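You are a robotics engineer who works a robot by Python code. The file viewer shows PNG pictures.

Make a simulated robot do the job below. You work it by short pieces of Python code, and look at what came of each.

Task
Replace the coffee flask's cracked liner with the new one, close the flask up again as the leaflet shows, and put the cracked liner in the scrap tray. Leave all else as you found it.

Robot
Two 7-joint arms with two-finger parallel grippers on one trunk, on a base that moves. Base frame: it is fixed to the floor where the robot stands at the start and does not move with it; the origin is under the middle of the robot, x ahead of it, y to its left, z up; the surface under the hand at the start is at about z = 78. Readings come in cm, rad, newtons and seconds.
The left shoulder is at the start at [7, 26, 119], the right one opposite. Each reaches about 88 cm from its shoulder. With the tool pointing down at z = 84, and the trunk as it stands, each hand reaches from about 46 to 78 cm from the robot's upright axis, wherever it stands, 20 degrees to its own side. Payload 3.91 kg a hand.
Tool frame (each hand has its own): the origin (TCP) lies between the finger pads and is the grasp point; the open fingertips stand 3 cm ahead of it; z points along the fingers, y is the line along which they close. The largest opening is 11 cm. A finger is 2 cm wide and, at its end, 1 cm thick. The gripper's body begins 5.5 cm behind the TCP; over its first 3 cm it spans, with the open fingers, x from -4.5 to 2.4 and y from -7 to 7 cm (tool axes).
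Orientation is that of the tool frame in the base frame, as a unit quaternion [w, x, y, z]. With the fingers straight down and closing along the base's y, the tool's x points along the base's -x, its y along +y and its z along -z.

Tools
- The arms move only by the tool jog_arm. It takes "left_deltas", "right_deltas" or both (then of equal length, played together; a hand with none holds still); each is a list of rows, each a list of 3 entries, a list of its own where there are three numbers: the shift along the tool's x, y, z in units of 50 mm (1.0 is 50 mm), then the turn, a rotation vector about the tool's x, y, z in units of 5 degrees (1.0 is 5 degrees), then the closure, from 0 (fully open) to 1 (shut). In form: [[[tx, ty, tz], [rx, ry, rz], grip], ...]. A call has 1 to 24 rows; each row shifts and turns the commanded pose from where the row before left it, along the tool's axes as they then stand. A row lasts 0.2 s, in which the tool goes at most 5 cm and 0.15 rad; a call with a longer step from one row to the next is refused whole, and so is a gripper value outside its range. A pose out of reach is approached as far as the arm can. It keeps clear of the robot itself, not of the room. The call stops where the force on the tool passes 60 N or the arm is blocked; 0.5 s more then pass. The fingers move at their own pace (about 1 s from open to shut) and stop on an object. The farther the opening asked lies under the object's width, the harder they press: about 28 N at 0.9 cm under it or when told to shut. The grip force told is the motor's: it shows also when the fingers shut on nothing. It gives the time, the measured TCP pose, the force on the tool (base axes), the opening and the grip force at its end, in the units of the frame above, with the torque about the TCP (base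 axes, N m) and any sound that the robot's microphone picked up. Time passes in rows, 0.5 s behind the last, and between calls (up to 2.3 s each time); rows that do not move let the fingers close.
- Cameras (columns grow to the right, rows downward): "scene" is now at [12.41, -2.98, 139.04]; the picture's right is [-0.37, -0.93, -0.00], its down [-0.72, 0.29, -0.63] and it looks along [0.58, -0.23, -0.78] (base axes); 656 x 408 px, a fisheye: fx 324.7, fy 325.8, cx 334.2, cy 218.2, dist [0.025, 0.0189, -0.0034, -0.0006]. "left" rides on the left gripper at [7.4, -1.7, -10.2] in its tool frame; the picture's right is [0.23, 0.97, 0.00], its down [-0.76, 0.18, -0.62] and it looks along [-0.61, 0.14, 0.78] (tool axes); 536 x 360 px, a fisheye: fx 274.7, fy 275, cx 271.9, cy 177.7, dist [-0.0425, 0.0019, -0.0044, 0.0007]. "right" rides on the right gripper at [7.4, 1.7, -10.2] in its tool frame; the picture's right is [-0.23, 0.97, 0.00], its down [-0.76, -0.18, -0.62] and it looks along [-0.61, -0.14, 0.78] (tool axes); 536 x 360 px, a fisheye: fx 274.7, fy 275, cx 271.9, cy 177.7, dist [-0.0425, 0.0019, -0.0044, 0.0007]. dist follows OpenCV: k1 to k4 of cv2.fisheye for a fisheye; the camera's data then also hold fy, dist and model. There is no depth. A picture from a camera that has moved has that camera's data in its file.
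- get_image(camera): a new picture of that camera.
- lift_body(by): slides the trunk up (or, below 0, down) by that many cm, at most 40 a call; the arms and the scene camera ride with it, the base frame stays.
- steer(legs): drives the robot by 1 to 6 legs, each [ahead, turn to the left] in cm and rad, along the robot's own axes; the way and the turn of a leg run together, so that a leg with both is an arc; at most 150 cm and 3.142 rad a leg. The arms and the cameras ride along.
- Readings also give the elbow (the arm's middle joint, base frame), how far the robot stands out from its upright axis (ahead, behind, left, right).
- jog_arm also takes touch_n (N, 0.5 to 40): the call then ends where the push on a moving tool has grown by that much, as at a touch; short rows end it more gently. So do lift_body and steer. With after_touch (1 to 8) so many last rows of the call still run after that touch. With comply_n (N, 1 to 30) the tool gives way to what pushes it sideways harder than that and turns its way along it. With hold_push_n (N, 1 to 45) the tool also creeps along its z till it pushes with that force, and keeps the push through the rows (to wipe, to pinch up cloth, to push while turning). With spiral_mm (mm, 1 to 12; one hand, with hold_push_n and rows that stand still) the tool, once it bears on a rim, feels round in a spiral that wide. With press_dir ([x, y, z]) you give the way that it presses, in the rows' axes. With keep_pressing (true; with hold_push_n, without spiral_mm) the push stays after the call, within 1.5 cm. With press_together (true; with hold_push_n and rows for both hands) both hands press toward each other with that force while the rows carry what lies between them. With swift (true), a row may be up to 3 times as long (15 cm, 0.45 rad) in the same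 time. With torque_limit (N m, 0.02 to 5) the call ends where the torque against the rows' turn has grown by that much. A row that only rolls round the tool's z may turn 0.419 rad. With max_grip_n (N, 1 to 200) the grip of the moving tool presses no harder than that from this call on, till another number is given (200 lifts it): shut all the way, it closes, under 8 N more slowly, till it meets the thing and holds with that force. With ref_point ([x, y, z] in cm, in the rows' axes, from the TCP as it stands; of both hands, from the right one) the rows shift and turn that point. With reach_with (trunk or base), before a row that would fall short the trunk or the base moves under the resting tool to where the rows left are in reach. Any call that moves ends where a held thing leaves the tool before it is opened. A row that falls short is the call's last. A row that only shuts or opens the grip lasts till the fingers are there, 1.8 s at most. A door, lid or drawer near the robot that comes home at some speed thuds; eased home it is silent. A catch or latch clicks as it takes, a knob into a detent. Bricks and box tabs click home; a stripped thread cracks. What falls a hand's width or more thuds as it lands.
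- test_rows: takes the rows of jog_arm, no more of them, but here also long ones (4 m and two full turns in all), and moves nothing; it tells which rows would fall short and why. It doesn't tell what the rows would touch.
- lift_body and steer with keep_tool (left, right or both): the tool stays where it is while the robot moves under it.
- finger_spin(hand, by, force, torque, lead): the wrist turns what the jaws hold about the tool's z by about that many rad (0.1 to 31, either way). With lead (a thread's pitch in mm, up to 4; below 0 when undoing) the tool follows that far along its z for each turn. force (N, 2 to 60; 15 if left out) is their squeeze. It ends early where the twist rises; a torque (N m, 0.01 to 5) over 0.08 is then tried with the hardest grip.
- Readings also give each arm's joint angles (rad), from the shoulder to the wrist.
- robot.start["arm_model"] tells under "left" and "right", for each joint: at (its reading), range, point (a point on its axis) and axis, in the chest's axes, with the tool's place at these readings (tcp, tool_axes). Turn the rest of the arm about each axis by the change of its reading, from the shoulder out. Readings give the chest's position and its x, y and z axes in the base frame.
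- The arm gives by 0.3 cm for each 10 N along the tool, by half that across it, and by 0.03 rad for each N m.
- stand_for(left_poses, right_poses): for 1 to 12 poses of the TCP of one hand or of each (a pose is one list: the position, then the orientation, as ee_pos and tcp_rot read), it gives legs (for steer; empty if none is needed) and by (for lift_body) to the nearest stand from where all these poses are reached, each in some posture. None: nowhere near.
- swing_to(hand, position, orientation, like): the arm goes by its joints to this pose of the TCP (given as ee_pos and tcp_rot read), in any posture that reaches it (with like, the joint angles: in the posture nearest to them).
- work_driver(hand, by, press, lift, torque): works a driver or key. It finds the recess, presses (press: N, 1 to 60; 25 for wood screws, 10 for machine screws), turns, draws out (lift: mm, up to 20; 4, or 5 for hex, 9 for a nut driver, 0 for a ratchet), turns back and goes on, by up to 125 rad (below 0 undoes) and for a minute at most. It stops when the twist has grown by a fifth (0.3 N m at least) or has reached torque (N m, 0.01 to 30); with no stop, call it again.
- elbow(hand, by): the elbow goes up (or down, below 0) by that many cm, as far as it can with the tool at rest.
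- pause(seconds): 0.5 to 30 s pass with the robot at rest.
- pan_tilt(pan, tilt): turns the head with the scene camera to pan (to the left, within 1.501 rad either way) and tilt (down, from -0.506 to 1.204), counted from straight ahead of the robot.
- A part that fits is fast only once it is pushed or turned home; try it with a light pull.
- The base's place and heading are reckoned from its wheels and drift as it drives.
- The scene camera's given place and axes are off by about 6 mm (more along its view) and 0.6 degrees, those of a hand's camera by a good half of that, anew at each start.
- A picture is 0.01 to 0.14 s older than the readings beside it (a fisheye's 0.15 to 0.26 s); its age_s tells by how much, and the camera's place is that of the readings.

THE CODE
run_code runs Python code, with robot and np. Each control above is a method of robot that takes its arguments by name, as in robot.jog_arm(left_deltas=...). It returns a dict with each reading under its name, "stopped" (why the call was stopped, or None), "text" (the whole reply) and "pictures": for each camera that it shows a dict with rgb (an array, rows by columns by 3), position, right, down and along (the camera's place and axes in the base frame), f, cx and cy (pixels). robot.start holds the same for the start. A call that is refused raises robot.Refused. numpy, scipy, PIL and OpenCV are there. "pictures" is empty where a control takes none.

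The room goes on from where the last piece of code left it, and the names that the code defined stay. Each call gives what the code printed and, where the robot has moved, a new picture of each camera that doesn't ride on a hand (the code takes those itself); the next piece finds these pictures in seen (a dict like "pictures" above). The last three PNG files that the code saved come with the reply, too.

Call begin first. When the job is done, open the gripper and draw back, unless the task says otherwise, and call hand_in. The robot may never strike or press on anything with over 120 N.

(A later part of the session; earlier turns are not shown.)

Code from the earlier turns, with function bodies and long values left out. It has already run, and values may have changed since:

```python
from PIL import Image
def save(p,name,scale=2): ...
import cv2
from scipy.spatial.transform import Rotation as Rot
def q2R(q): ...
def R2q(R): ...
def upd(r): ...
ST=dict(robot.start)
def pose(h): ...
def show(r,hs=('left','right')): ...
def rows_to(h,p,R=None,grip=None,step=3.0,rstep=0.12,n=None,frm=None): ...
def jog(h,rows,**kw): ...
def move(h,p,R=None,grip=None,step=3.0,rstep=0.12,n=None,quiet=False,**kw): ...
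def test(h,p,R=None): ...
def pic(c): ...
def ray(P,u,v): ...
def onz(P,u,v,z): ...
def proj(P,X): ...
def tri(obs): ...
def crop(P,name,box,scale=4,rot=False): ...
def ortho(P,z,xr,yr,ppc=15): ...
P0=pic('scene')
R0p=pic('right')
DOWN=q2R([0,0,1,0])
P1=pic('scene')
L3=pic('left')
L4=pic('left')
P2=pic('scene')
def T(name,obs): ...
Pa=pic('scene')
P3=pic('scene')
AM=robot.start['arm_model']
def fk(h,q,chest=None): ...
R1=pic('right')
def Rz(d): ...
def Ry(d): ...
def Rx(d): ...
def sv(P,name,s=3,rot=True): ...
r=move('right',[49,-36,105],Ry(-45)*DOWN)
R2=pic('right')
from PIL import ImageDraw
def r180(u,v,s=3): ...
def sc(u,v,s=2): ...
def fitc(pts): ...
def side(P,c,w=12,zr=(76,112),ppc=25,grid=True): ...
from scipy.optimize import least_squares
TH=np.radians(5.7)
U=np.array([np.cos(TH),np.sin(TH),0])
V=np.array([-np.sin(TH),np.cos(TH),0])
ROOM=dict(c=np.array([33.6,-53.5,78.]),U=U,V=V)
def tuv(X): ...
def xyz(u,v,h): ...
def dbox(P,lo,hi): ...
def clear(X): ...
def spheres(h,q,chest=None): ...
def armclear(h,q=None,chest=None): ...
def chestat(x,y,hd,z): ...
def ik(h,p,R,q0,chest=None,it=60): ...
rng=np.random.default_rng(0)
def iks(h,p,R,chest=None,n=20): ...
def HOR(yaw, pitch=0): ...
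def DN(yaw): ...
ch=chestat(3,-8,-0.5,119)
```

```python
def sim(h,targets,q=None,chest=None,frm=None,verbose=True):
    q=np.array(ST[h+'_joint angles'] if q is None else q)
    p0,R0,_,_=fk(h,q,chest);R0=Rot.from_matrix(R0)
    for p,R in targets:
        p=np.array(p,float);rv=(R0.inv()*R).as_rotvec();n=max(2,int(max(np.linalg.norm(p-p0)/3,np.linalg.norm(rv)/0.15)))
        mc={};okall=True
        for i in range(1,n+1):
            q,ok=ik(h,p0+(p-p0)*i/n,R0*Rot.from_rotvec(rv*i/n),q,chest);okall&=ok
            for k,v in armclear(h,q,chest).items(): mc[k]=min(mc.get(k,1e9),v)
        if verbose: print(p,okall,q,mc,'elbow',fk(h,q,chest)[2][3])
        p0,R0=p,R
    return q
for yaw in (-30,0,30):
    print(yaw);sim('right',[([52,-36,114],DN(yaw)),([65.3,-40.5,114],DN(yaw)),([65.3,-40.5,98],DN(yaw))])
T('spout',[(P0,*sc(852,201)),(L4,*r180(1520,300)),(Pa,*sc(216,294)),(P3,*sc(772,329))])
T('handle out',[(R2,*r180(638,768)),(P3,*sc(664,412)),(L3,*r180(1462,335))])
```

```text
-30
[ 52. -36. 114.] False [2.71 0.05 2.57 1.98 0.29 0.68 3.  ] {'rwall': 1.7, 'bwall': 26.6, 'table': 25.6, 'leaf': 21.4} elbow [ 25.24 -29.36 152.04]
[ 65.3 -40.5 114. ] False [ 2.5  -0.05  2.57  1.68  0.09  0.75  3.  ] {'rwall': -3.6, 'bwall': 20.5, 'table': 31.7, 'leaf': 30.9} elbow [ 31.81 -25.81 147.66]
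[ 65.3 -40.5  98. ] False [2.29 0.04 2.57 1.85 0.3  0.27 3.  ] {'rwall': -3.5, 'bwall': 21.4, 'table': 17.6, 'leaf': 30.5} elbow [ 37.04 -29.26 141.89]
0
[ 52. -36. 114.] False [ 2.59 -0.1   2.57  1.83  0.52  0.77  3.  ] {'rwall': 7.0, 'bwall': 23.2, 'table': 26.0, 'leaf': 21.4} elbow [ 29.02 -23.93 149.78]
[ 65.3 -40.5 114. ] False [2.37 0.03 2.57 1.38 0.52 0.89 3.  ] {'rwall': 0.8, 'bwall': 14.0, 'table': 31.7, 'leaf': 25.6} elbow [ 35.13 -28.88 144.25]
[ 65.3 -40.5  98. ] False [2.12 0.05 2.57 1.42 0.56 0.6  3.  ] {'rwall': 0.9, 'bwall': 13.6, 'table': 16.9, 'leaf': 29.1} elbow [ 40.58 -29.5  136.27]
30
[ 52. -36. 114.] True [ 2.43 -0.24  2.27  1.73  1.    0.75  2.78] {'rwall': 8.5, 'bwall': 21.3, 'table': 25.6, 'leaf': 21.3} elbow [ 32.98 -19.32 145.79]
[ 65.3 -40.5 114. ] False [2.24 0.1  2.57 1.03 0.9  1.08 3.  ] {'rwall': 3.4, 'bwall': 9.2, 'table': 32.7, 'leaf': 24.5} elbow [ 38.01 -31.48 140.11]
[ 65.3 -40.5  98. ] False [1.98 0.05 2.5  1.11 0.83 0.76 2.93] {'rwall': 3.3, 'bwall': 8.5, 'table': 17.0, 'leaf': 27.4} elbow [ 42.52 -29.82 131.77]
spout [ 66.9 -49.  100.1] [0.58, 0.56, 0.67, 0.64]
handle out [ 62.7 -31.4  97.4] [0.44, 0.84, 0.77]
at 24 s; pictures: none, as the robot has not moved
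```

```python
q=sim('right',[([48,-34,113],DN(30)),([48,-34,113],DN(120)),([48,-34,113],DN(200)),([48,-34,113],DN(284)),([58,-37,114],DN(284)),([65.3,-40.5,114],DN(284)),([65.3,-40.5,98],DN(284))])
test('right',[48,-34,113],DN(30))
```

```text
[ 48. -34. 113.] True [ 2.47 -0.33  2.27  1.93  0.96  0.68  2.68] {'rwall': 9.2, 'bwall': 25.0, 'table': 25.5, 'leaf': 20.7} elbow [ 31.18 -16.02 146.45]
[ 48. -34. 113.] True [ 2.39 -0.38  2.12  1.91  1.13  0.65  1.15] {'rwall': 7.7, 'bwall': 23.6, 'table': 32.0, 'leaf': 22.2} elbow [ 32.79 -14.5  144.31]
[ 48. -34. 113.] True [ 2.33 -0.4   2.02  1.9   1.23  0.62 -0.22] {'rwall': 8.2, 'bwall': 20.7, 'table': 32.0, 'leaf': 20.4} elbow [ 33.86 -13.73 142.8 ]
[ 48. -34. 113.] True [ 2.33 -0.4   2.02  1.9   1.23  0.62 -1.69] {'rwall': 10.6, 'bwall': 20.9, 'table': 32.0, 'leaf': 21.5} elbow [ 33.86 -13.73 142.8 ]
[ 58. -37. 114.] True [ 2.26 -0.16  2.17  1.37  1.26  0.76 -1.37] {'rwall': 8.0, 'bwall': 14.0, 'table': 32.3, 'leaf': 24.7} elbow [ 37.19 -22.49 141.68]
[ 65.3 -40.5 114. ] True [ 2.15  0.16  2.53  0.79  1.24  1.12 -1.1 ] {'rwall': 3.8, 'bwall': 7.1, 'table': 33.0, 'leaf': 30.0} elbow [ 39.46 -33.9  136.93]
[ 65.3 -40.5  98. ] True [ 1.89  0.01  2.23  0.98  1.17  0.62 -1.26] {'rwall': 3.8, 'bwall': 7.1, 'table': 17.0, 'leaf': 25.1} elbow [ 43.54 -28.86 128.82]
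every row is in reach
at 24 s; pictures: scene
```

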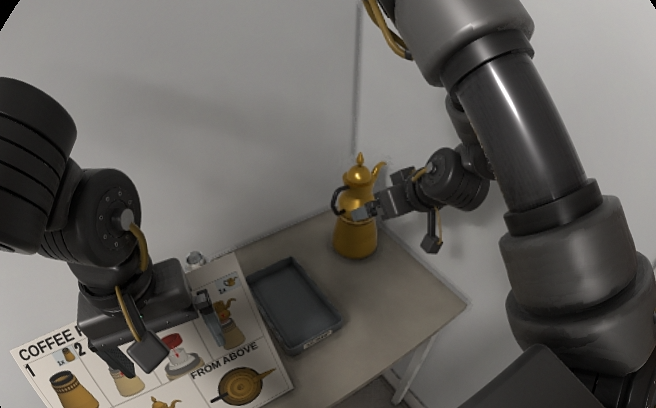

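```python
def st(h):
    print('  q',ST[h+'_joint angles'],'elbow',ST[h+'_elbow'],armclear(h),[l for l in ST['text'].split('\n') if 'reach' in l or 'short' in l])
move('right',[48,-34,113],DN(30));st('right')
move('right',[48,-34,113],DN(120));st('right')
move('right',[48,-34,113],DN(200));st('right')
Ra=pic('right')
move('right',[48,-34,113],DN(284));st('right')
R3=pic('right');sv(R3,'a.png',2,False);sv(Ra,'b.png',2,False)
```

```text
t 26.2 stopped None
  right [47.95, -33.92, 112.93] [0.002, -0.257, 0.966, 0.002] F [0.4, -0.5, -0.6] T [0.01, 0.03, 0.07] open 10.99 gf 0.1
  q [2.525, -0.286, 2.367, 1.939, 0.838, 0.693, 2.653] elbow [30.04, -17.55, 148.27] {'rwall': 11.4, 'bwall': 25.0, 'table': 31.8, 'leaf': 21.5} []
t 29.4 stopped None
  right [48.24, -34.04, 112.98] [0.002, 0.867, -0.499, -0.004] F [-0.8, 0.3, 0.1] T [0.02, -0.04, -0.03] open 10.99 gf 0.0
  q [2.527, -0.281, 2.377, 1.927, 0.829, 0.71, 1.084] elbow [30.33, -17.65, 147.72] {'rwall': 7.8, 'bwall': 24.3, 'table': 31.9, 'leaf': 23.1} []
t 32.2 stopped None
  right [47.85, -34.05, 112.98] [0.001, 0.985, 0.173, 0.001] F [-0.2, 0.3, -1.1] T [-0.02, 0.03, 0.01] open 10.99 gf 0.0
  q [2.55, -0.272, 2.405, 1.948, 0.784, 0.7, -0.333] elbow [29.67, -17.92, 148.51] {'rwall': 10.5, 'bwall': 20.9, 'table': 31.9, 'leaf': 21.1} []
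t 35.4 stopped None
  right [47.93, -33.94, 113.07] [0.0, 0.616, 0.788, 0.0] F [-0.2, -1.3, -0.4] T [0.0, 0.01, 0.01] open 10.99 gf 0.0
  q [2.545, -0.272, 2.4, 1.939, 0.796, 0.705, -1.792] elbow [29.65, -17.97, 148.37] {'rwall': 12.0, 'bwall': 23.6, 'table': 32.0, 'leaf': 23.8} []
at 35 s; pictures: scene, a.png, b.png
```

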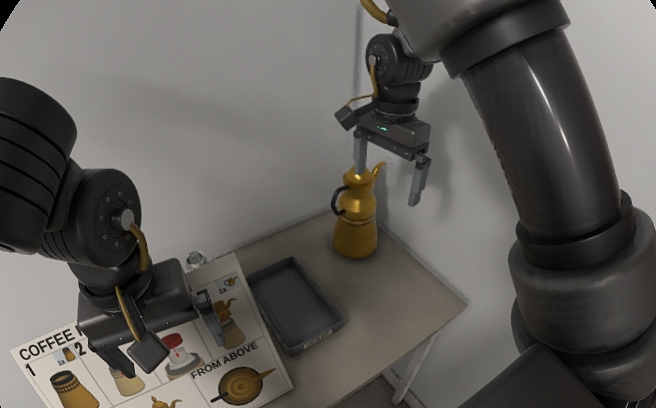

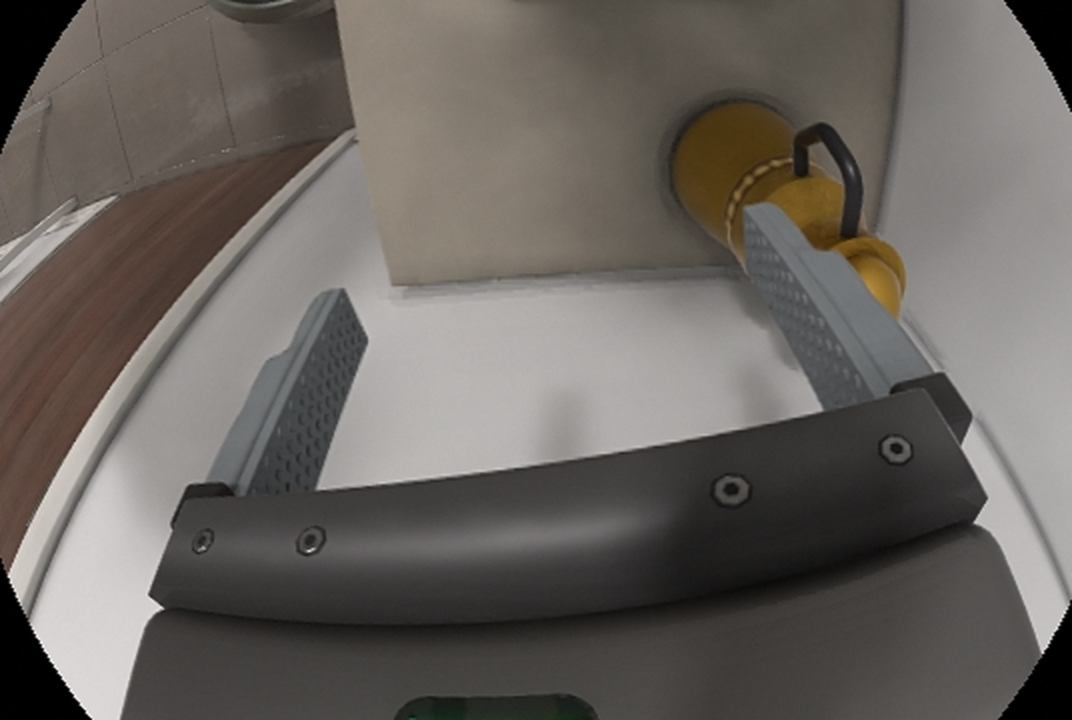

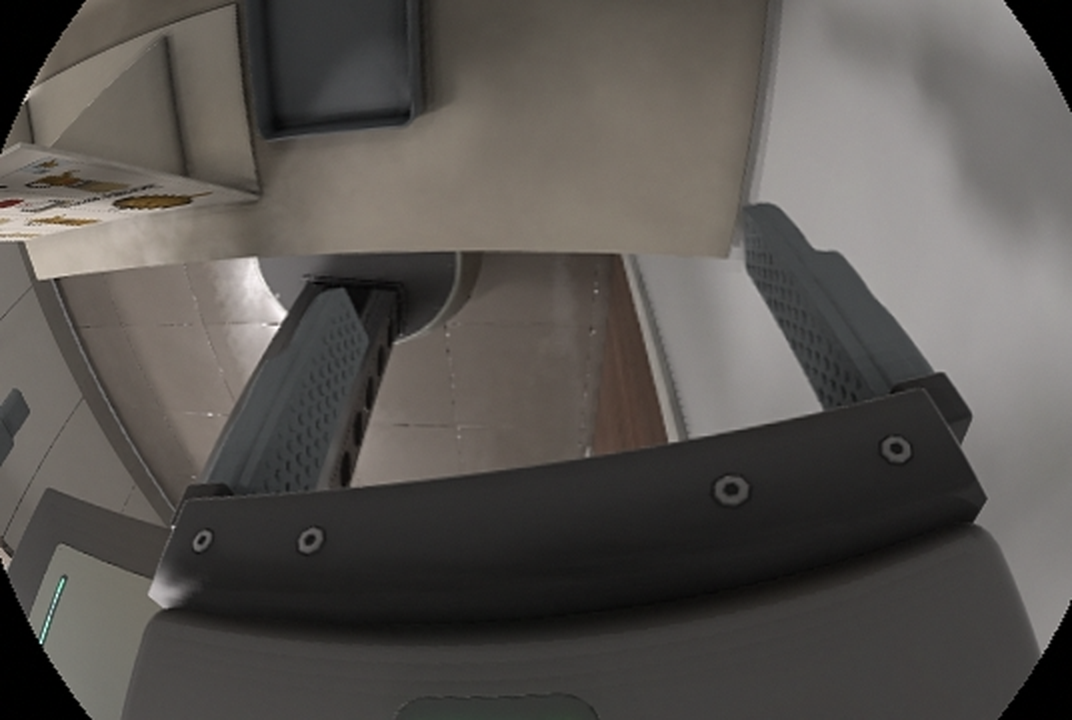

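```python
move('right',[58,-35,114],DN(284));st('right')
R4=pic('right')
move('right',[65.2,-40,114],DN(284));st('right')
R5=pic('right');sv(R4,'a.png',3,False);sv(R5,'b.png',3,False)
```

```text
t 36.8 stopped None
  right [57.92, -34.99, 113.98] [0.0, 0.617, 0.787, 0.0] F [-0.2, 0.1, -0.6] T [0.0, -0.02, -0.01] open 10.99 gf 0.0
  q [2.339, -0.162, 2.344, 1.443, 1.061, 0.826, -1.436] elbow [35.51, -22.4, 143.67] {'rwall': 10.0, 'bwall': 13.8, 'table': 33.0, 'leaf': 26.3} []
t 38.0 stopped None
  right [65.31, -40.0, 113.99] [-0.001, 0.613, 0.79, -0.001] F [0.1, -0.6, 0.2] T [0.0, 0.0, -0.01] open 10.99 gf 0.0
  q [2.18, 0.138, 2.56, 0.878, 1.096, 1.127, -1.227] elbow [38.92, -32.8, 138.01] {'rwall': 4.4, 'bwall': 7.0, 'table': 33.1, 'leaf': 32.3} []
at 38 s; pictures: scene, a.png, b.png
```

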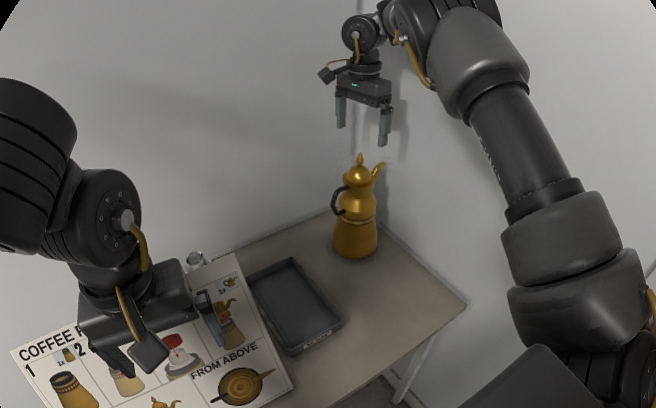

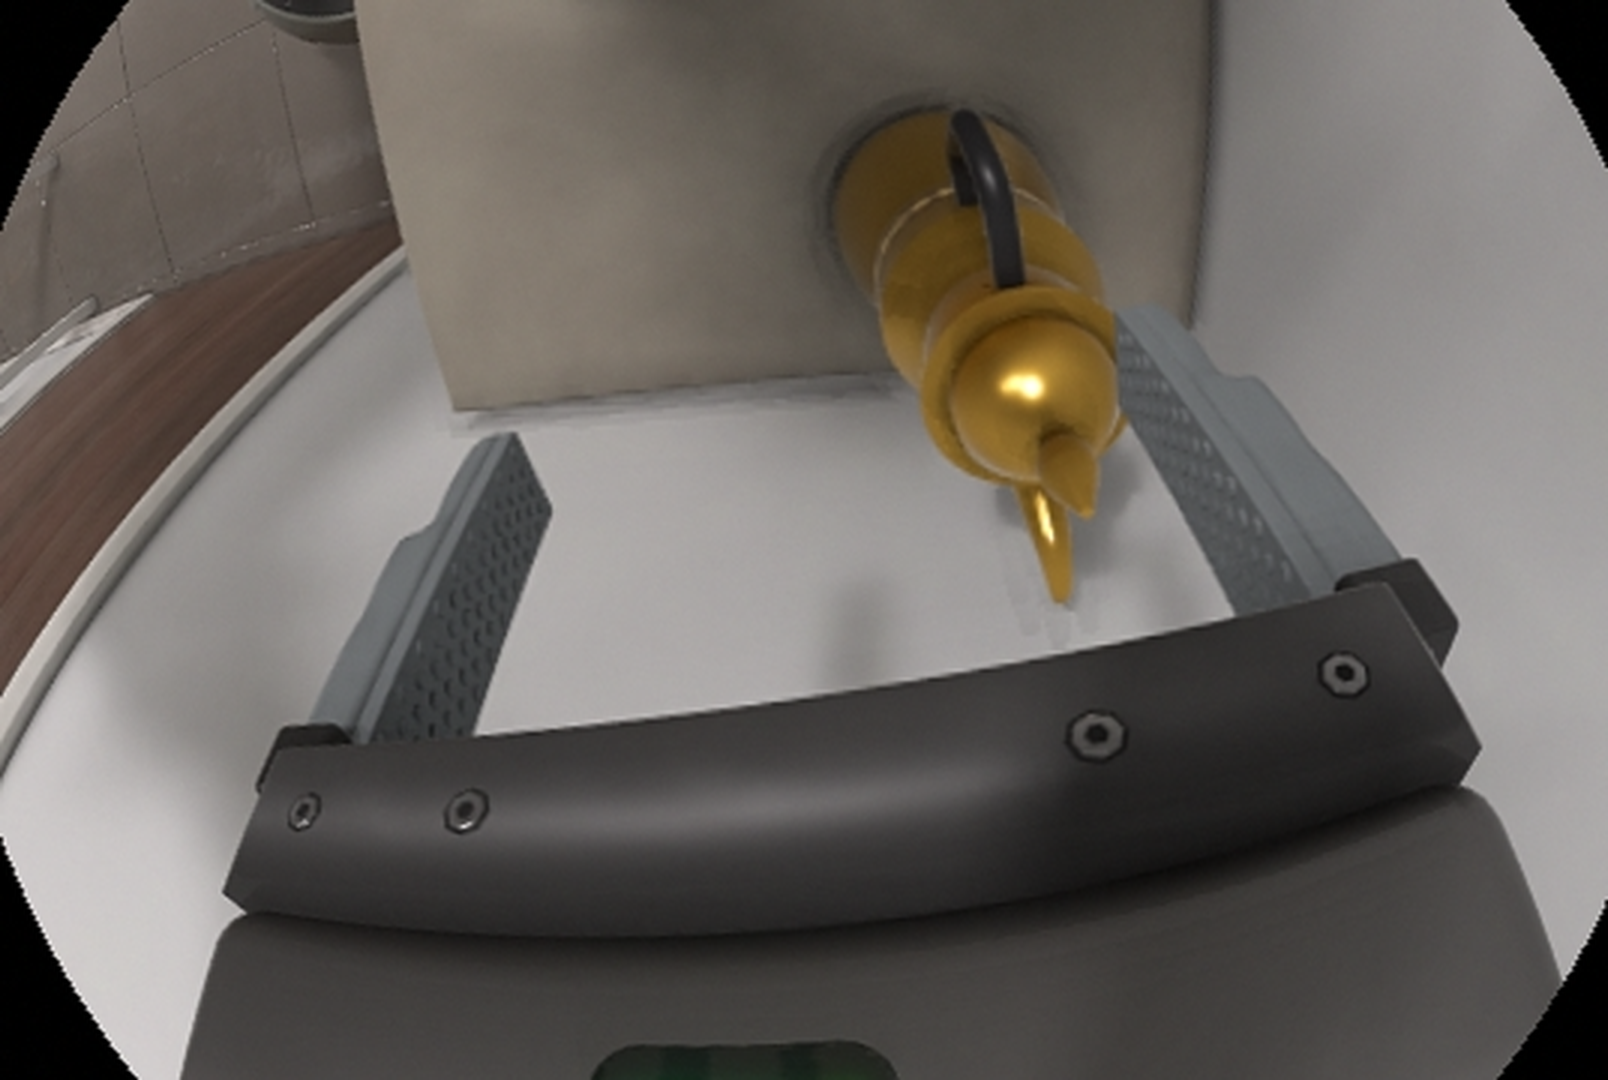

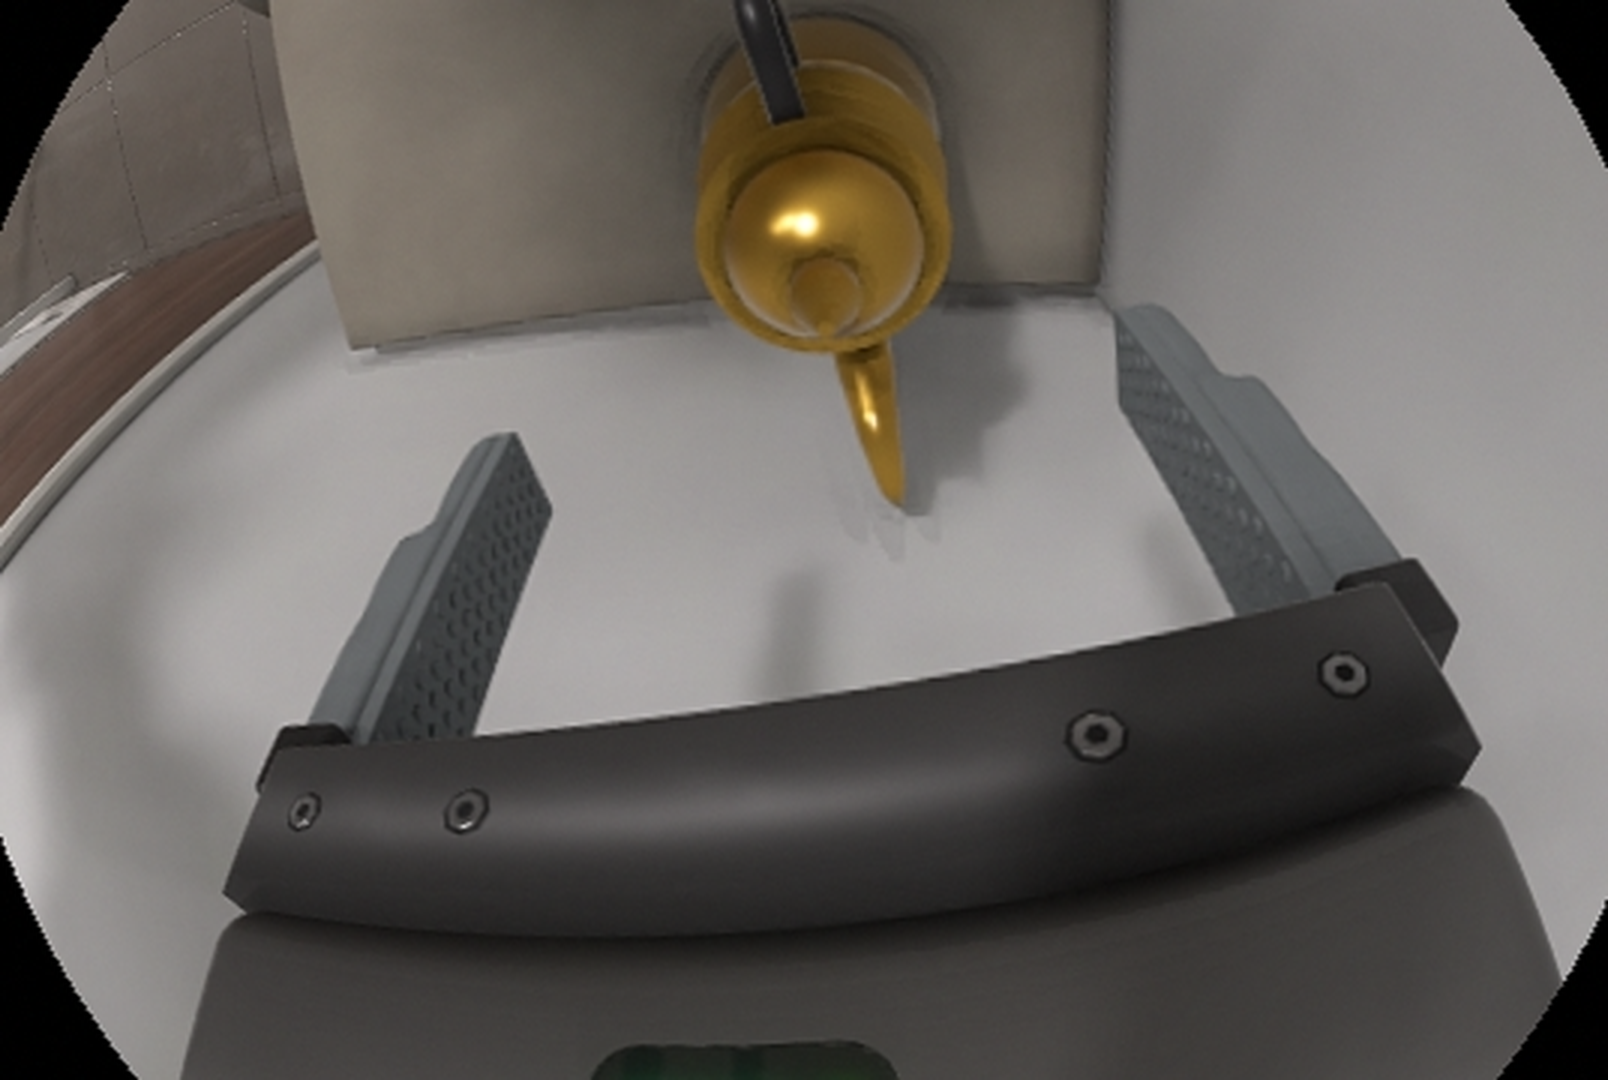

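```python
CAMT={}
def camtool(h):
    s=-1 if h=='left' else 1
    return np.array([7.4,1.7*s,-10.2])
def camR(P): return np.array([P['right'],P['down'],P['along']],float).T
# nominal camera-in-tool from the present readings
p,R=pose('right');Rct=R.as_matrix().T@camR(R5);pct=R.inv().apply(np.array(R5['position'])-p);print(pct,Rct)
CAMT['right']=(pct,Rct)
def corr(P,x):
    Q=dict(P);Rc=camR(P);Q['position']=np.array(P['position'])+Rc@x[:3];Rn=Rc@Rot.from_rotvec(x[3:6]).as_matrix()
    Q['right'],Q['down'],Q['along']=Rn.T;return Q
def toolcam(h,P):
    Q=dict(P);Q['position']=CAMT[h][0];Q['right'],Q['down'],Q['along']=CAMT[h][1].T;return Q
TC=toolcam('right',R5)
tips=np.array([[1,-5.5,3],[-1,-5.5,3],[1,5.5,3],[-1,5.5,3]])
print(proj(TC,tips)*3+1)
crop(R5,'a.png',(140,130,200,190),12);crop(R5,'b.png',(355,90,415,150),12)
s3=lambda u,v:sc(u,v,3)
OBS={'fin':[(R2,*r180(837,442)),(R4,*s3(1087,516)),(R5,*s3(826,334))],
'FR':[(R0p,*sc(409,3)),(R1,*r180(1215,982)),(Ra,*sc(728,258)),(R3,*sc(392,286)),(R4,*s3(455,410)),(R5,*s3(350,348))],
'FL':[(Ra,*sc(37,280))],
'spout':[(R4,*s3(1061,602)),(R5,*s3(900,506))],
'leafbase':[(R0p,*sc(978,187)),(R1,*r180(279,785)),(Ra,*sc(237,4))],
'liner':[(R2,*r180(33,865)),(R1,*r180(68,517))]}
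del OBS['FL']
for k,o in OBS.items(): T(k,o)
```

```text
[  7.49   1.68 -10.31] [[-0.23 -0.76 -0.61]
 [ 0.97 -0.18 -0.14]
 [ 0.   -0.62  0.78]]
[[ 535.55  428.59]
 [ 573.08  507.9 ]
 [1103.57  312.79]
 [1108.57  405.87]]
fin [ 65.4 -40.6 106.7] [0.18, 0.03, 0.21]
FR [ 33.4 -53.5  78.5] [0.29, 0.1, 0.39, 0.17, 0.27, 0.32]
spout [ 68.6 -51.   99. ] [0.05, 0.05]
leafbase [55.  -6.8 78.2] [0.06, 0.05, 0.05]
liner [62.  -1.1 95.6] [0.04, 0.04]
at 38 s; pictures: a.png, b.png
```

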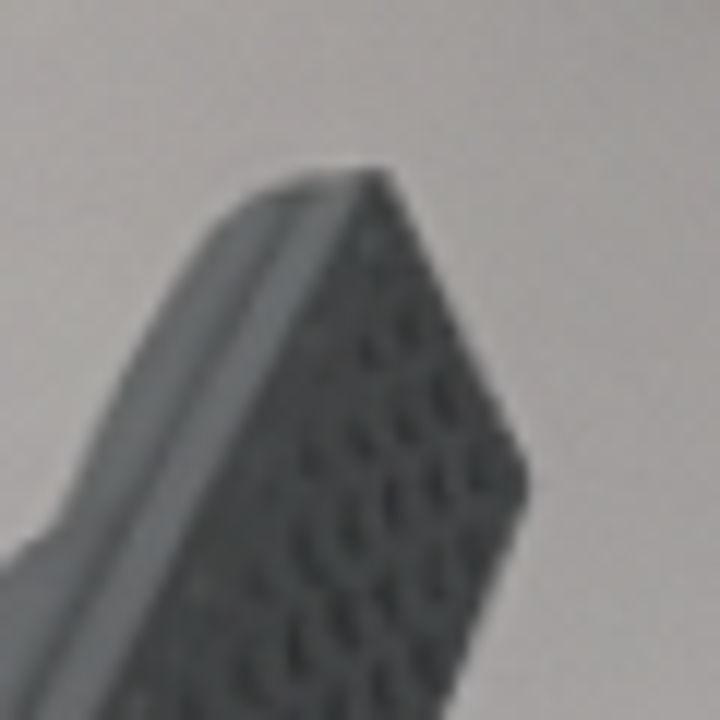

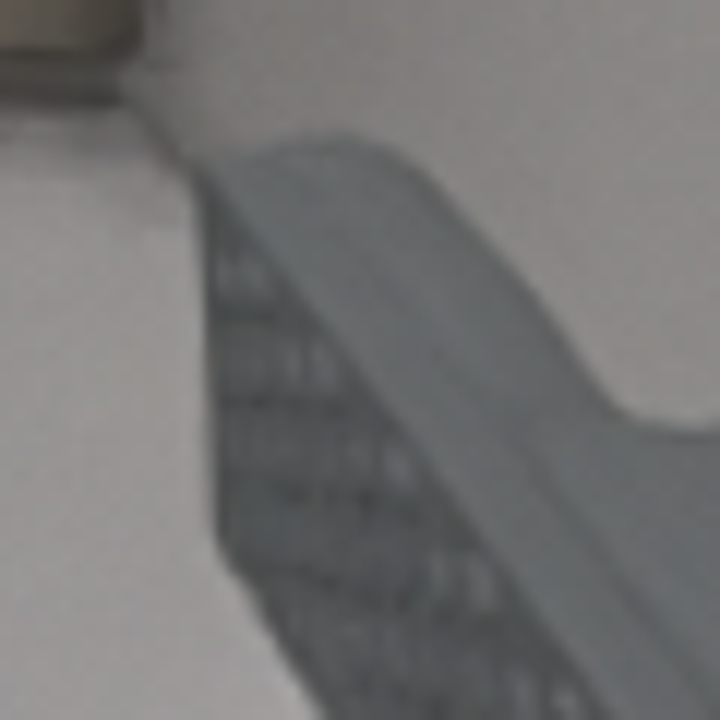

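```python
def grip(h,g,n=1,quiet=False,**kw):
    r=jog(h,[[[0,0,0],[0,0,0],float(g)]]*n,**kw)
    if not quiet: show(r,(h,))
    return r
def orthog(P,z,c,w=6,ppc=50,circles=()):
    im=Image.fromarray(ortho(P,z,(c[0]-w,c[0]+w),(c[1]-w,c[1]+w),ppc));dr=ImageDraw.Draw(im)
    for i in range(-int(w),int(w)+1):
        for j in range(-int(w),int(w)+1):
            x=(w+i)*ppc;y=(w+j)*ppc;dr.ellipse([x-1.5,y-1.5,x+1.5,y+1.5],fill=(255,0,0) if i==0 or j==0 else (0,0,255))
    for r in circles: dr.ellipse([(w-r)*ppc,(w-r)*ppc,(w+r)*ppc,(w+r)*ppc],outline=(0,255,0))
    return np.array(im)
F0=np.array([65.4,-40.6])
move('right',[*F0,111],DN(286),grip=0.6);st('right')
move('right',[*F0,106.8],DN(286),step=1.0,touch_n=4);st('right')
R6=pic('right');sv(R6,'b.png',3,False)
Image.fromarray(np.hstack([orthog(P,100,F0,5,45,(3.8,)) for P in (R4,R5,R6)])).save('a.png')
```

```text
t 39.1 stopped None
  right [65.43, -40.59, 111.02] [0.002, 0.603, 0.798, 0.003] F [-0.5, -1.0, -0.3] T [-0.02, -0.01, 0.03] open 4.38 gf 0.0
  q [2.135, 0.108, 2.468, 0.922, 1.115, 0.998, -1.283] elbow [39.95, -31.91, 137.06] {'rwall': 3.7, 'bwall': 7.0, 'table': 30.0, 'leaf': 31.0} []
t 41.2 stopped None
  right [65.47, -40.58, 106.82] [-0.001, 0.603, 0.798, -0.003] F [-0.4, -0.1, 0.1] T [0.04, 0.01, -0.01] open 4.38 gf 0.1
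  q [2.054, 0.077, 2.379, 0.929, 1.162, 0.883, -1.265] elbow [41.24, -31.17, 134.44] {'rwall': 3.7, 'bwall': 6.9, 'table': 25.8, 'leaf': 29.1} []
at 41 s; pictures: scene, b.png, a.png
```

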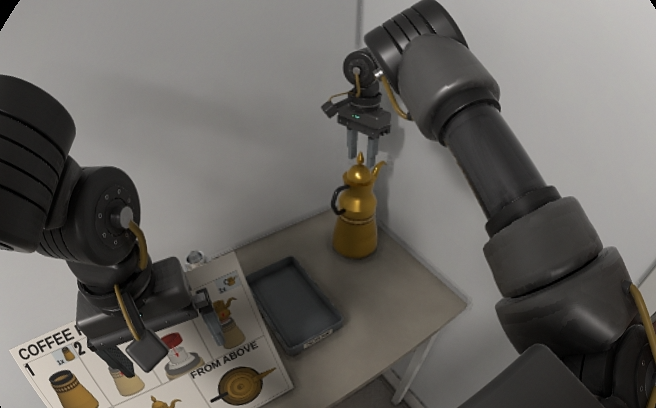

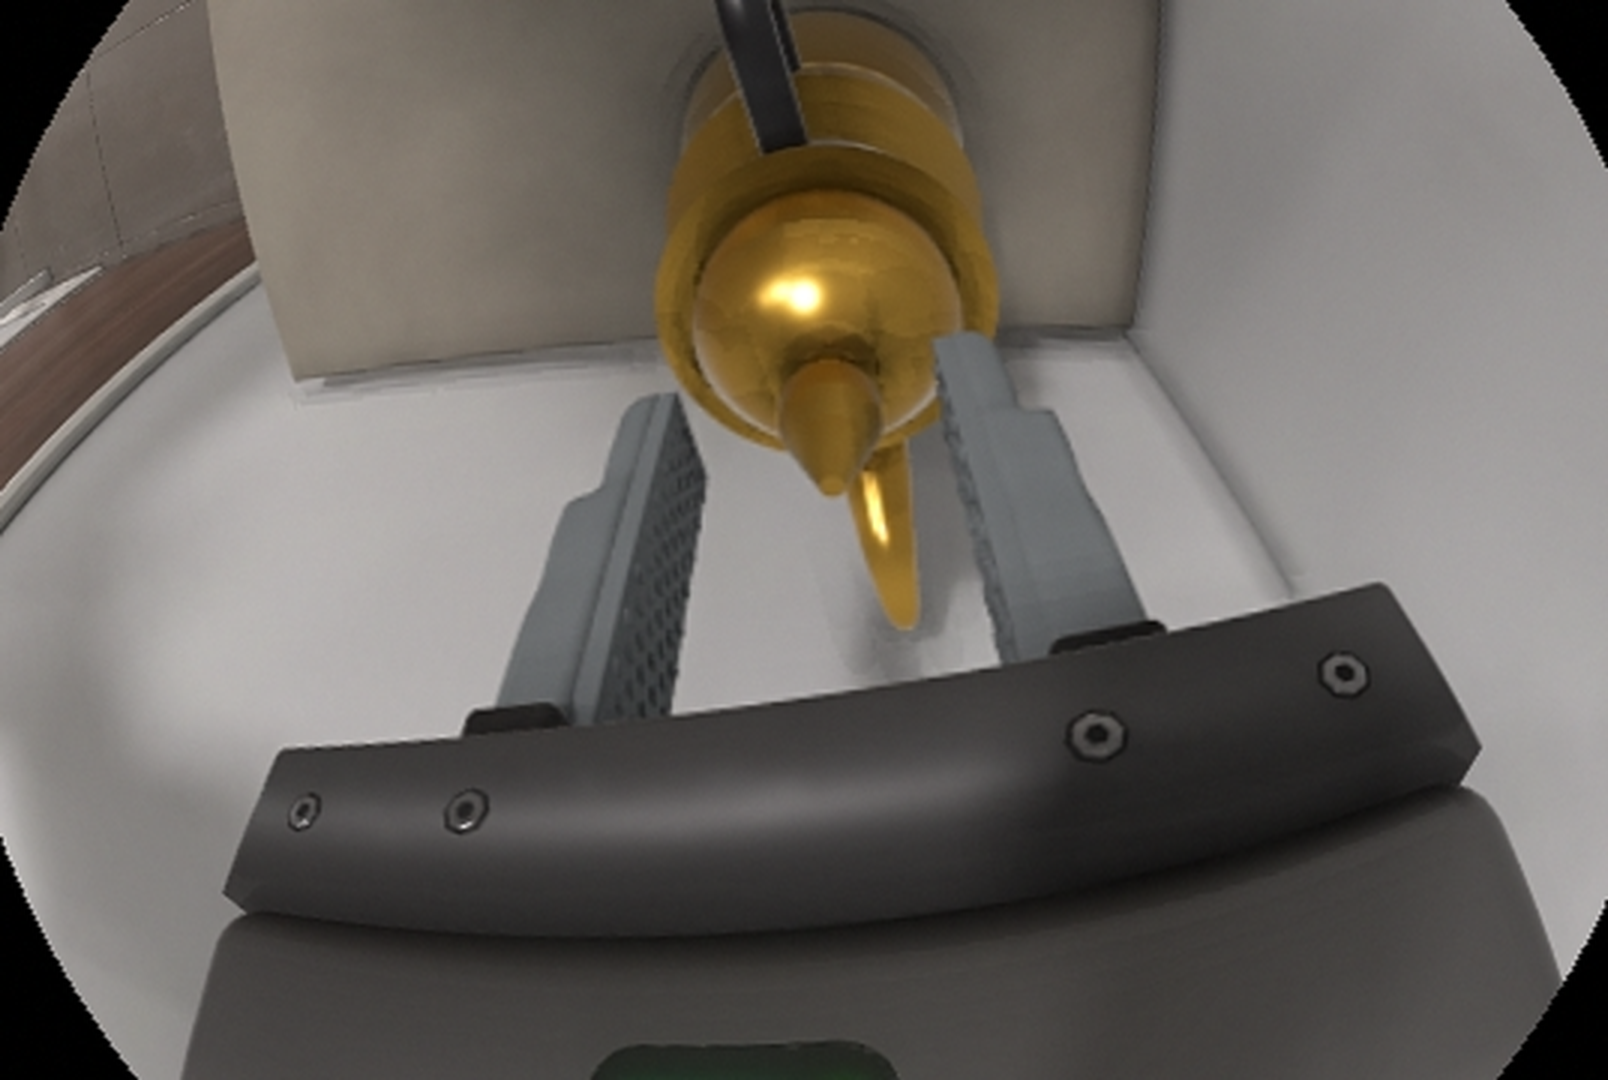

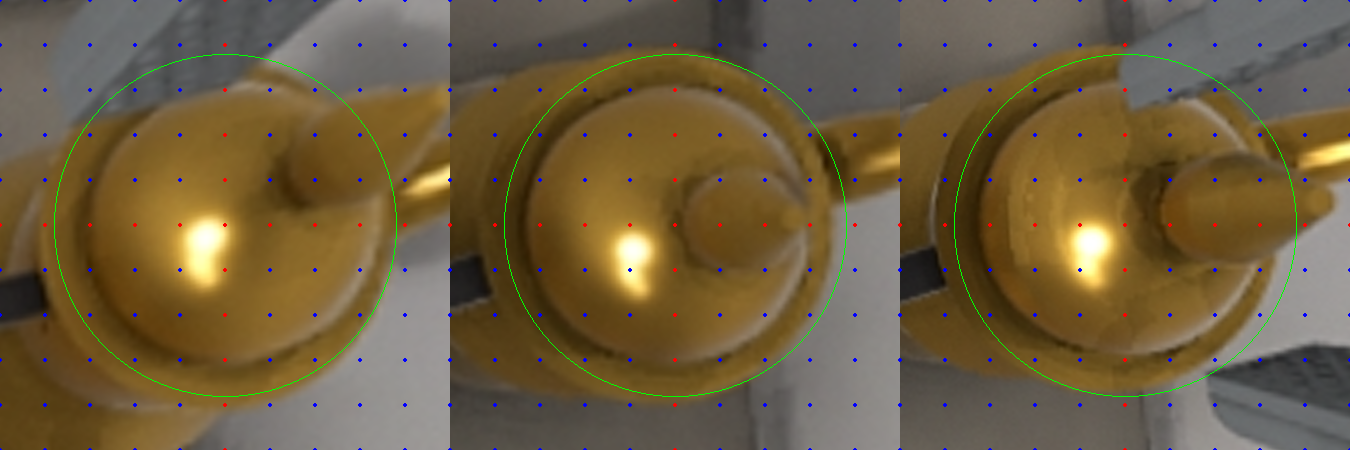

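```python
OBS['fin']=[(R2,*r180(837,443)),(R4,*s3(1086,513)),(R5,*s3(826,329)),(R6,*s3(833,485))]
OBS['FR'].append((R6,*s3(296,380)))
OBS['spout'].append((R6,*s3(906,629)))
OBS['BR']=[(R5,*s3(1097,283)),(R6,*s3(1130,326))]
TIPS=[(11.0,[s3(514,432),s3(552,511),s3(1114,312),s3(1120,405)]),(4.38,[s3(677,393),s3(706,477),s3(934,340),None])]
def ba(OBS,TIPS,TC):
    ks=list(OBS);X0=np.array([tri(OBS[k])[0] for k in ks])
    def res(x):
        r=[x[:3]/0.25,x[3:6]/0.004,[x[6]/0.3,x[7]/0.4,x[8]/0.1]]
        for i,k in enumerate(ks):
            for P,u,v in OBS[k]: r.append((proj(corr(P,x),x[9+3*i:12+3*i])[0]-[u,v])/1.0)
        for w,uv in TIPS:
            for (sx,sy),o in zip(((1,-1),(-1,-1),(1,1),(-1,1)),uv):
                if o is not None: r.append((proj(corr(TC,x),[sx*(1+x[8]),sy*(w/2+x[6]),3+x[7]])[0]-o)/0.7)
        return np.concatenate(r)
    s=least_squares(res,np.r_[np.zeros(9),X0.ravel()],loss='soft_l1')
    print('corr',s.x[:3],np.degrees(s.x[3:6]),'finger',s.x[6:9],'rms',np.sqrt(np.mean(s.fun**2)))
    for i,k in enumerate(ks): print(k,s.x[9+3*i:12+3*i])
    return s.x[:6]
XC={'right':ba(OBS,TIPS,TC)}
Image.fromarray(np.hstack([orthog(corr(P,XC['right']),99.8,F0,5,45,(3.85,)) for P in (R4,R5,R6)])).save('a.png')
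```

```text
corr [0.04 0.21 0.25] [ 0.24  0.33 -0.28] finger [ 0.13 -0.38 -0.04] rms 0.7381362422877897
fin [ 65.62 -40.48 106.63]
FR [ 33.7  -53.8   78.18]
spout [ 68.84 -51.18  98.85]
leafbase [54.71 -7.11 78.7 ]
liner [61.92 -1.02 95.59]
BR [ 83.02 -49.13  77.36]
at 41 s; pictures: a.png
```

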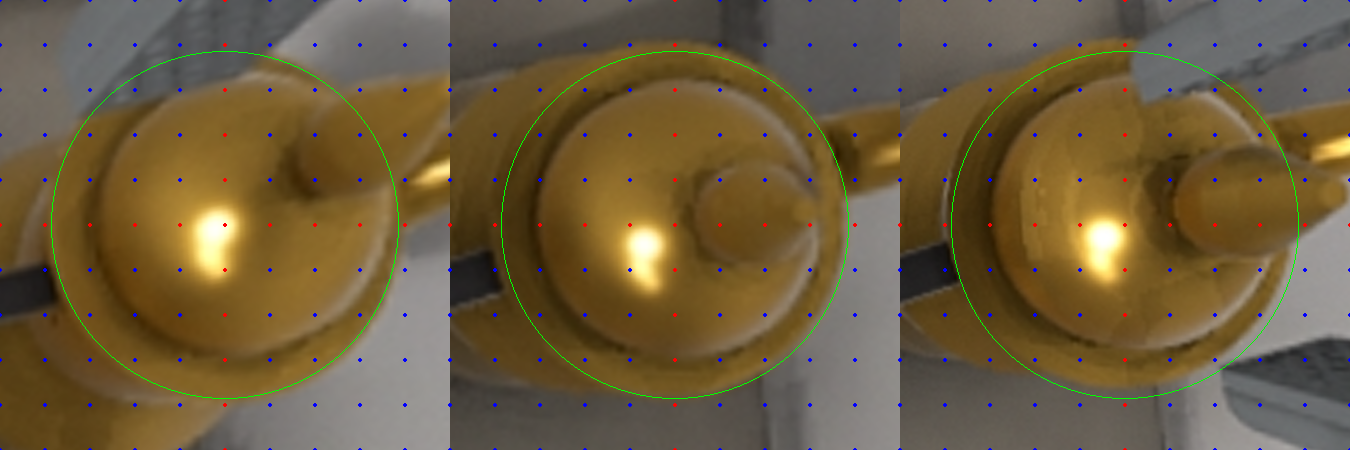

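```python
F0=np.array([65.62,-40.48]);ROOM['c']=np.array([33.7,-53.8,78.])
def hold_pose(W,yaw,z=88.5,back=1.5,pitch=0):
    R=HOR(yaw,pitch);return np.array([W[0],W[1],z])-back*R.apply([0,0,1]),R
def pl(p,R): return list(map(float,p))+list(map(float,R2q(R)))
W=xyz(12,16,0)[:2];print(W)
for yaw in (-30,-45,-60):
    r=robot.stand_for(left_poses=[pl(*hold_pose(W,yaw)),pl(*hold_pose(W,yaw,back=10))],right_poses=[pl([*W,98],DN(286)),pl([*W,114],DN(286)),pl([*F0,98],DN(286)),pl([55,-18,97],DN(286))]);print(yaw,r['text'])
for stand in ((8,-3,-0.35),(10,-5,-0.5),(5,-8,-0.4),(12,-8,-0.6),(0,0,-0.6),(0,-10,-0.4)):
  ch=chestat(*stand,119)
  print('STAND',stand,'Rsh',fk('right',ST['right_joint angles'],ch)[2][1],'Lsh',fk('left',ST['left_joint angles'],ch)[2][1])
  for yaw in (-35,-60):
    s=[x for x in iks('left',*hold_pose(W,yaw),ch,25) if min(x[1].values())>1.5]
    s.sort(key=lambda x:-x[2])
    for q,c,mg in s[:2]: print('  ',yaw,q,c,round(mg,2),fk('left',q,ch)[2][3])
```

```text
[ 44.05 -36.69]
-30 legs: [[0.0, -1.25], [23.72, 0.0], [0.0, 1.25]]
by: 0.0
-45 legs: [[0.0, -1.107], [16.77, 0.0], [0.0, 1.107]]
by: 0.0
-60 legs: [[0.0, -0.785], [10.61, 0.0], [0.0, 0.785]]
by: 0.0
STAND (8, -3, -0.35) Rsh [  5.64 -29.82 119.01] Lsh [ 23.48  19.06 119.  ]
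   -35 [ 0.04 -0.37 -1.19  1.47  0.95 -0.08  2.87] {'rwall': 10.8, 'bwall': 30.7, 'table': 2.9, 'leaf': 8.3} 0.03 [20.33  2.61 84.94]
   -35 [ 0.02 -0.39 -1.15  1.47  0.91 -0.05  2.85] {'rwall': 10.8, 'bwall': 30.7, 'table': 3.6, 'leaf': 8.7} 0.02 [19.45  2.59 85.04]
   -60 [-0.07 -0.27 -0.78  1.72  0.09 -0.27  2.88] {'rwall': 12.7, 'bwall': 29.3, 'table': 1.6, 'leaf': 3.3} 0.12 [19.04  7.87 83.  ]
STAND (10, -5, -0.5) Rsh [  3.66 -31.16 119.01] Lsh [ 28.61  14.5  119.  ]
   -35 [-0.21 -0.39 -0.92  1.68  0.72  0.07  2.65] {'rwall': 10.8, 'bwall': 30.7, 'table': 4.6, 'leaf': 10.3} 0.01 [15.93  2.28 85.37]
   -35 [-0.22 -0.4  -0.91  1.68  0.71  0.07  2.64] {'rwall': 10.8, 'bwall': 30.7, 'table': 4.6, 'leaf': 10.4} 0.0 [15.74  2.26 85.45]
   -60 [-0.29 -0.34 -0.53  1.89 -0.08 -0.27  2.73] {'rwall': 12.7, 'bwall': 29.3, 'table': 3.0, 'leaf': 4.4} 0.06 [15.24  5.71 84.58]
   -60 [-0.32 -0.39 -0.48  1.89 -0.15 -0.27  2.7 ] {'rwall': 12.7, 'bwall': 29.3, 'table': 3.3, 'leaf': 4.8} 0.01 [13.92  4.72 85.39]
STAND (5, -8, -0.4) Rsh [  1.3  -34.67 119.01] Lsh [ 21.57  13.26 119.  ]
   -35 [-0.02 -0.25 -1.05  1.7   0.85 -0.12  2.8 ] {'rwall': 10.8, 'bwall': 30.7, 'table': 3.9, 'leaf': 9.0} 0.15 [17.7   1.98 82.96]
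   -35 [-0.23 -0.4  -0.76  1.73  0.48 -0.02  2.62] {'rwall': 10.8, 'bwall': 30.7, 'table': 4.6, 'leaf': 12.0} 0.0 [ 9.95 -0.03 85.4 ]
   -60 [-0.2  -0.31 -0.45  1.87 -0.24 -0.33  2.85] {'rwall': 12.7, 'bwall': 29.3, 'table': 2.8, 'leaf': 5.0} 0.09 [12.72  3.17 83.5 ]
   -60 [-0.21 -0.33 -0.41  1.87 -0.28 -0.33  2.83] {'rwall': 12.7, 'bwall': 29.3, 'table': 2.9, 'leaf': 5.3} 0.07 [12.05  2.51 83.86]
STAND (12, -8, -0.6) Rsh [  3.08 -33.4  119.01] Lsh [ 32.46   9.54 119.  ]
   -35 [-0.4  -0.4  -0.79  1.85  0.58  0.13  2.55] {'rwall': 10.8, 'bwall': 30.7, 'table': 4.6, 'leaf': 11.2} 0.0 [13.73  1.97 86.86]
   -35 [-0.4  -0.4  -0.79  1.85  0.58  0.13  2.55] {'rwall': 10.8, 'bwall': 30.7, 'table': 4.6, 'leaf': 11.2} 0.0 [13.73  1.97 86.86]
   -60 [-0.47 -0.4  -0.37  2.04 -0.24 -0.25  2.67] {'rwall': 12.7, 'bwall': 29.3, 'table': 3.7, 'leaf': 5.3} 0.0 [12.83  3.79 87.02]
STAND (0, 0, -0.6) Rsh [ -8.92 -25.4  119.01] Lsh [ 20.46  17.54 119.  ]
   -35 [ 1.42 -0.25 -2.51  1.59  0.33 -1.86 -0.99] {'rwall': 10.8, 'bwall': 26.3, 'table': 4.6, 'leaf': 2.1} 0.06 [ 43.52 -11.54 111.01]
   -35 [ 0.04 -0.4  -0.68  1.55  0.68 -0.03  2.75] {'rwall': 10.8, 'bwall': 30.7, 'table': 4.6, 'leaf': 10.9} 0.0 [14.35  1.7  85.05]
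   -60 [-0.04 -0.4  -0.23  1.74 -0.2  -0.3   2.8 ] {'rwall': 12.7, 'bwall': 29.3, 'table': 3.0, 'leaf': 5.0} 0.0 [13.16  3.82 84.37]
   -60 [ 1.52 -0.33 -2.57  1.66 -1.1  -1.71  0.5 ] {'rwall': 12.7, 'bwall': 28.6, 'table': 4.0, 'leaf': 5.4} 0.0 [ 41.51 -13.76 114.69]
STAND (0, -10, -0.4) Rsh [ -3.7  -36.67 119.01] Lsh [ 16.57  11.26 119.  ]
   -35 [ 1.42 -0.25 -2.43  1.77 -0.19 -1.92 -0.57] {'rwall': 10.8, 'bwall': 25.4, 'table': 4.6, 'leaf': 2.3} 0.09 [ 44.65 -13.1  111.32]
   -35 [ 1.47 -0.32 -2.57  1.78  0.11 -1.92 -0.71] {'rwall': 10.8, 'bwall': 26.6, 'table': 4.6, 'leaf': 4.9} 0.0 [ 43.53 -14.78 112.98]
   -60 [-0.09 -0.23 -0.37  1.86 -0.3  -0.35  2.99] {'rwall': 12.7, 'bwall': 29.3, 'table': 2.5, 'leaf': 5.0} 0.02 [12.33  2.35 82.35]
   -60 [-0.09 -0.22 -0.38  1.86 -0.29 -0.35  2.99] {'rwall': 12.7, 'bwall': 29.3, 'table': 2.5, 'leaf': 4.9} 0.01 [12.61  2.64 82.25]
at 41 s; pictures: scene
```

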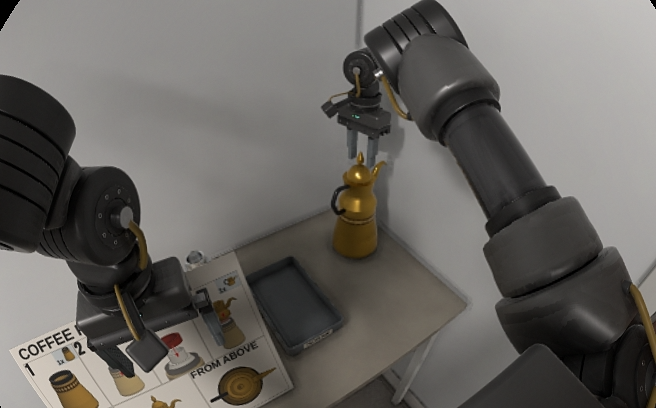

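```python
move('right',[*F0,106.4],DN(286),step=0.3,touch_n=4)
grip('right',1.0,max_grip_n=20)
r=upd(robot.pause(seconds=1.0));show(r,('right',))
R7=pic('right');sv(R7,'b.png',2,False)
for z in (106.6,106.8,107.1,107.5):
    r=move('right',[*F0,z],DN(286),n=2,quiet=True)
    r=upd(robot.pause(seconds=0.6));show(r,('right',))
    if abs(r['right_contact_force'][2])>12: break
R8=pic('right');sv(R8,'c.png',2,False)
P4=pic('scene');crop(P4,'a.png',(310,130,410,270),6)
```

```text
t 41.9 stopped None
  right [65.72, -40.63, 106.33] [-0.003, 0.599, 0.801, 0.003] F [0.7, -0.1, -0.7] T [0.0, 0.02, 0.0] open 4.38 gf 0.1
t 43.5 stopped None
  right [65.65, -40.42, 106.42] [0.002, 0.6, 0.8, 0.003] F [2.6, -0.6, 0.6] T [0.03, -0.03, -0.01] open 1.67 gf 17.9
t 44.5 stopped None
  right [65.64, -40.42, 106.42] [0.002, 0.6, 0.8, 0.003] F [2.0, -0.6, 1.3] T [0.0, -0.04, 0.01] open 1.67 gf 17.7
t 45.9 stopped None
  right [65.66, -40.46, 106.43] [-0.001, 0.602, 0.798, 0.0] F [2.3, 0.7, -2.7] T [0.05, -0.14, 0.01] open 1.67 gf 18.2
t 47.4 stopped None
  right [65.71, -40.65, 106.39] [-0.002, 0.603, 0.798, -0.004] F [-0.2, -0.7, -9.2] T [0.02, -0.01, 0.04] open 1.67 gf 17.8
t 49.6 stopped None
  right [65.37, -40.36, 107.56] [0.0, 0.599, 0.801, 0.002] F [-1.2, 1.2, -9.0] T [0.0, 0.0, -0.01] open 1.67 gf 17.6
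t 51.0 stopped None
  right [65.68, -40.54, 107.55] [-0.001, 0.603, 0.798, 0.001] F [0.0, 0.1, -9.5] T [-0.02, -0.04, 0.01] open 1.67 gf 17.4
at 51 s; pictures: scene, b.png, c.png, a.png
```

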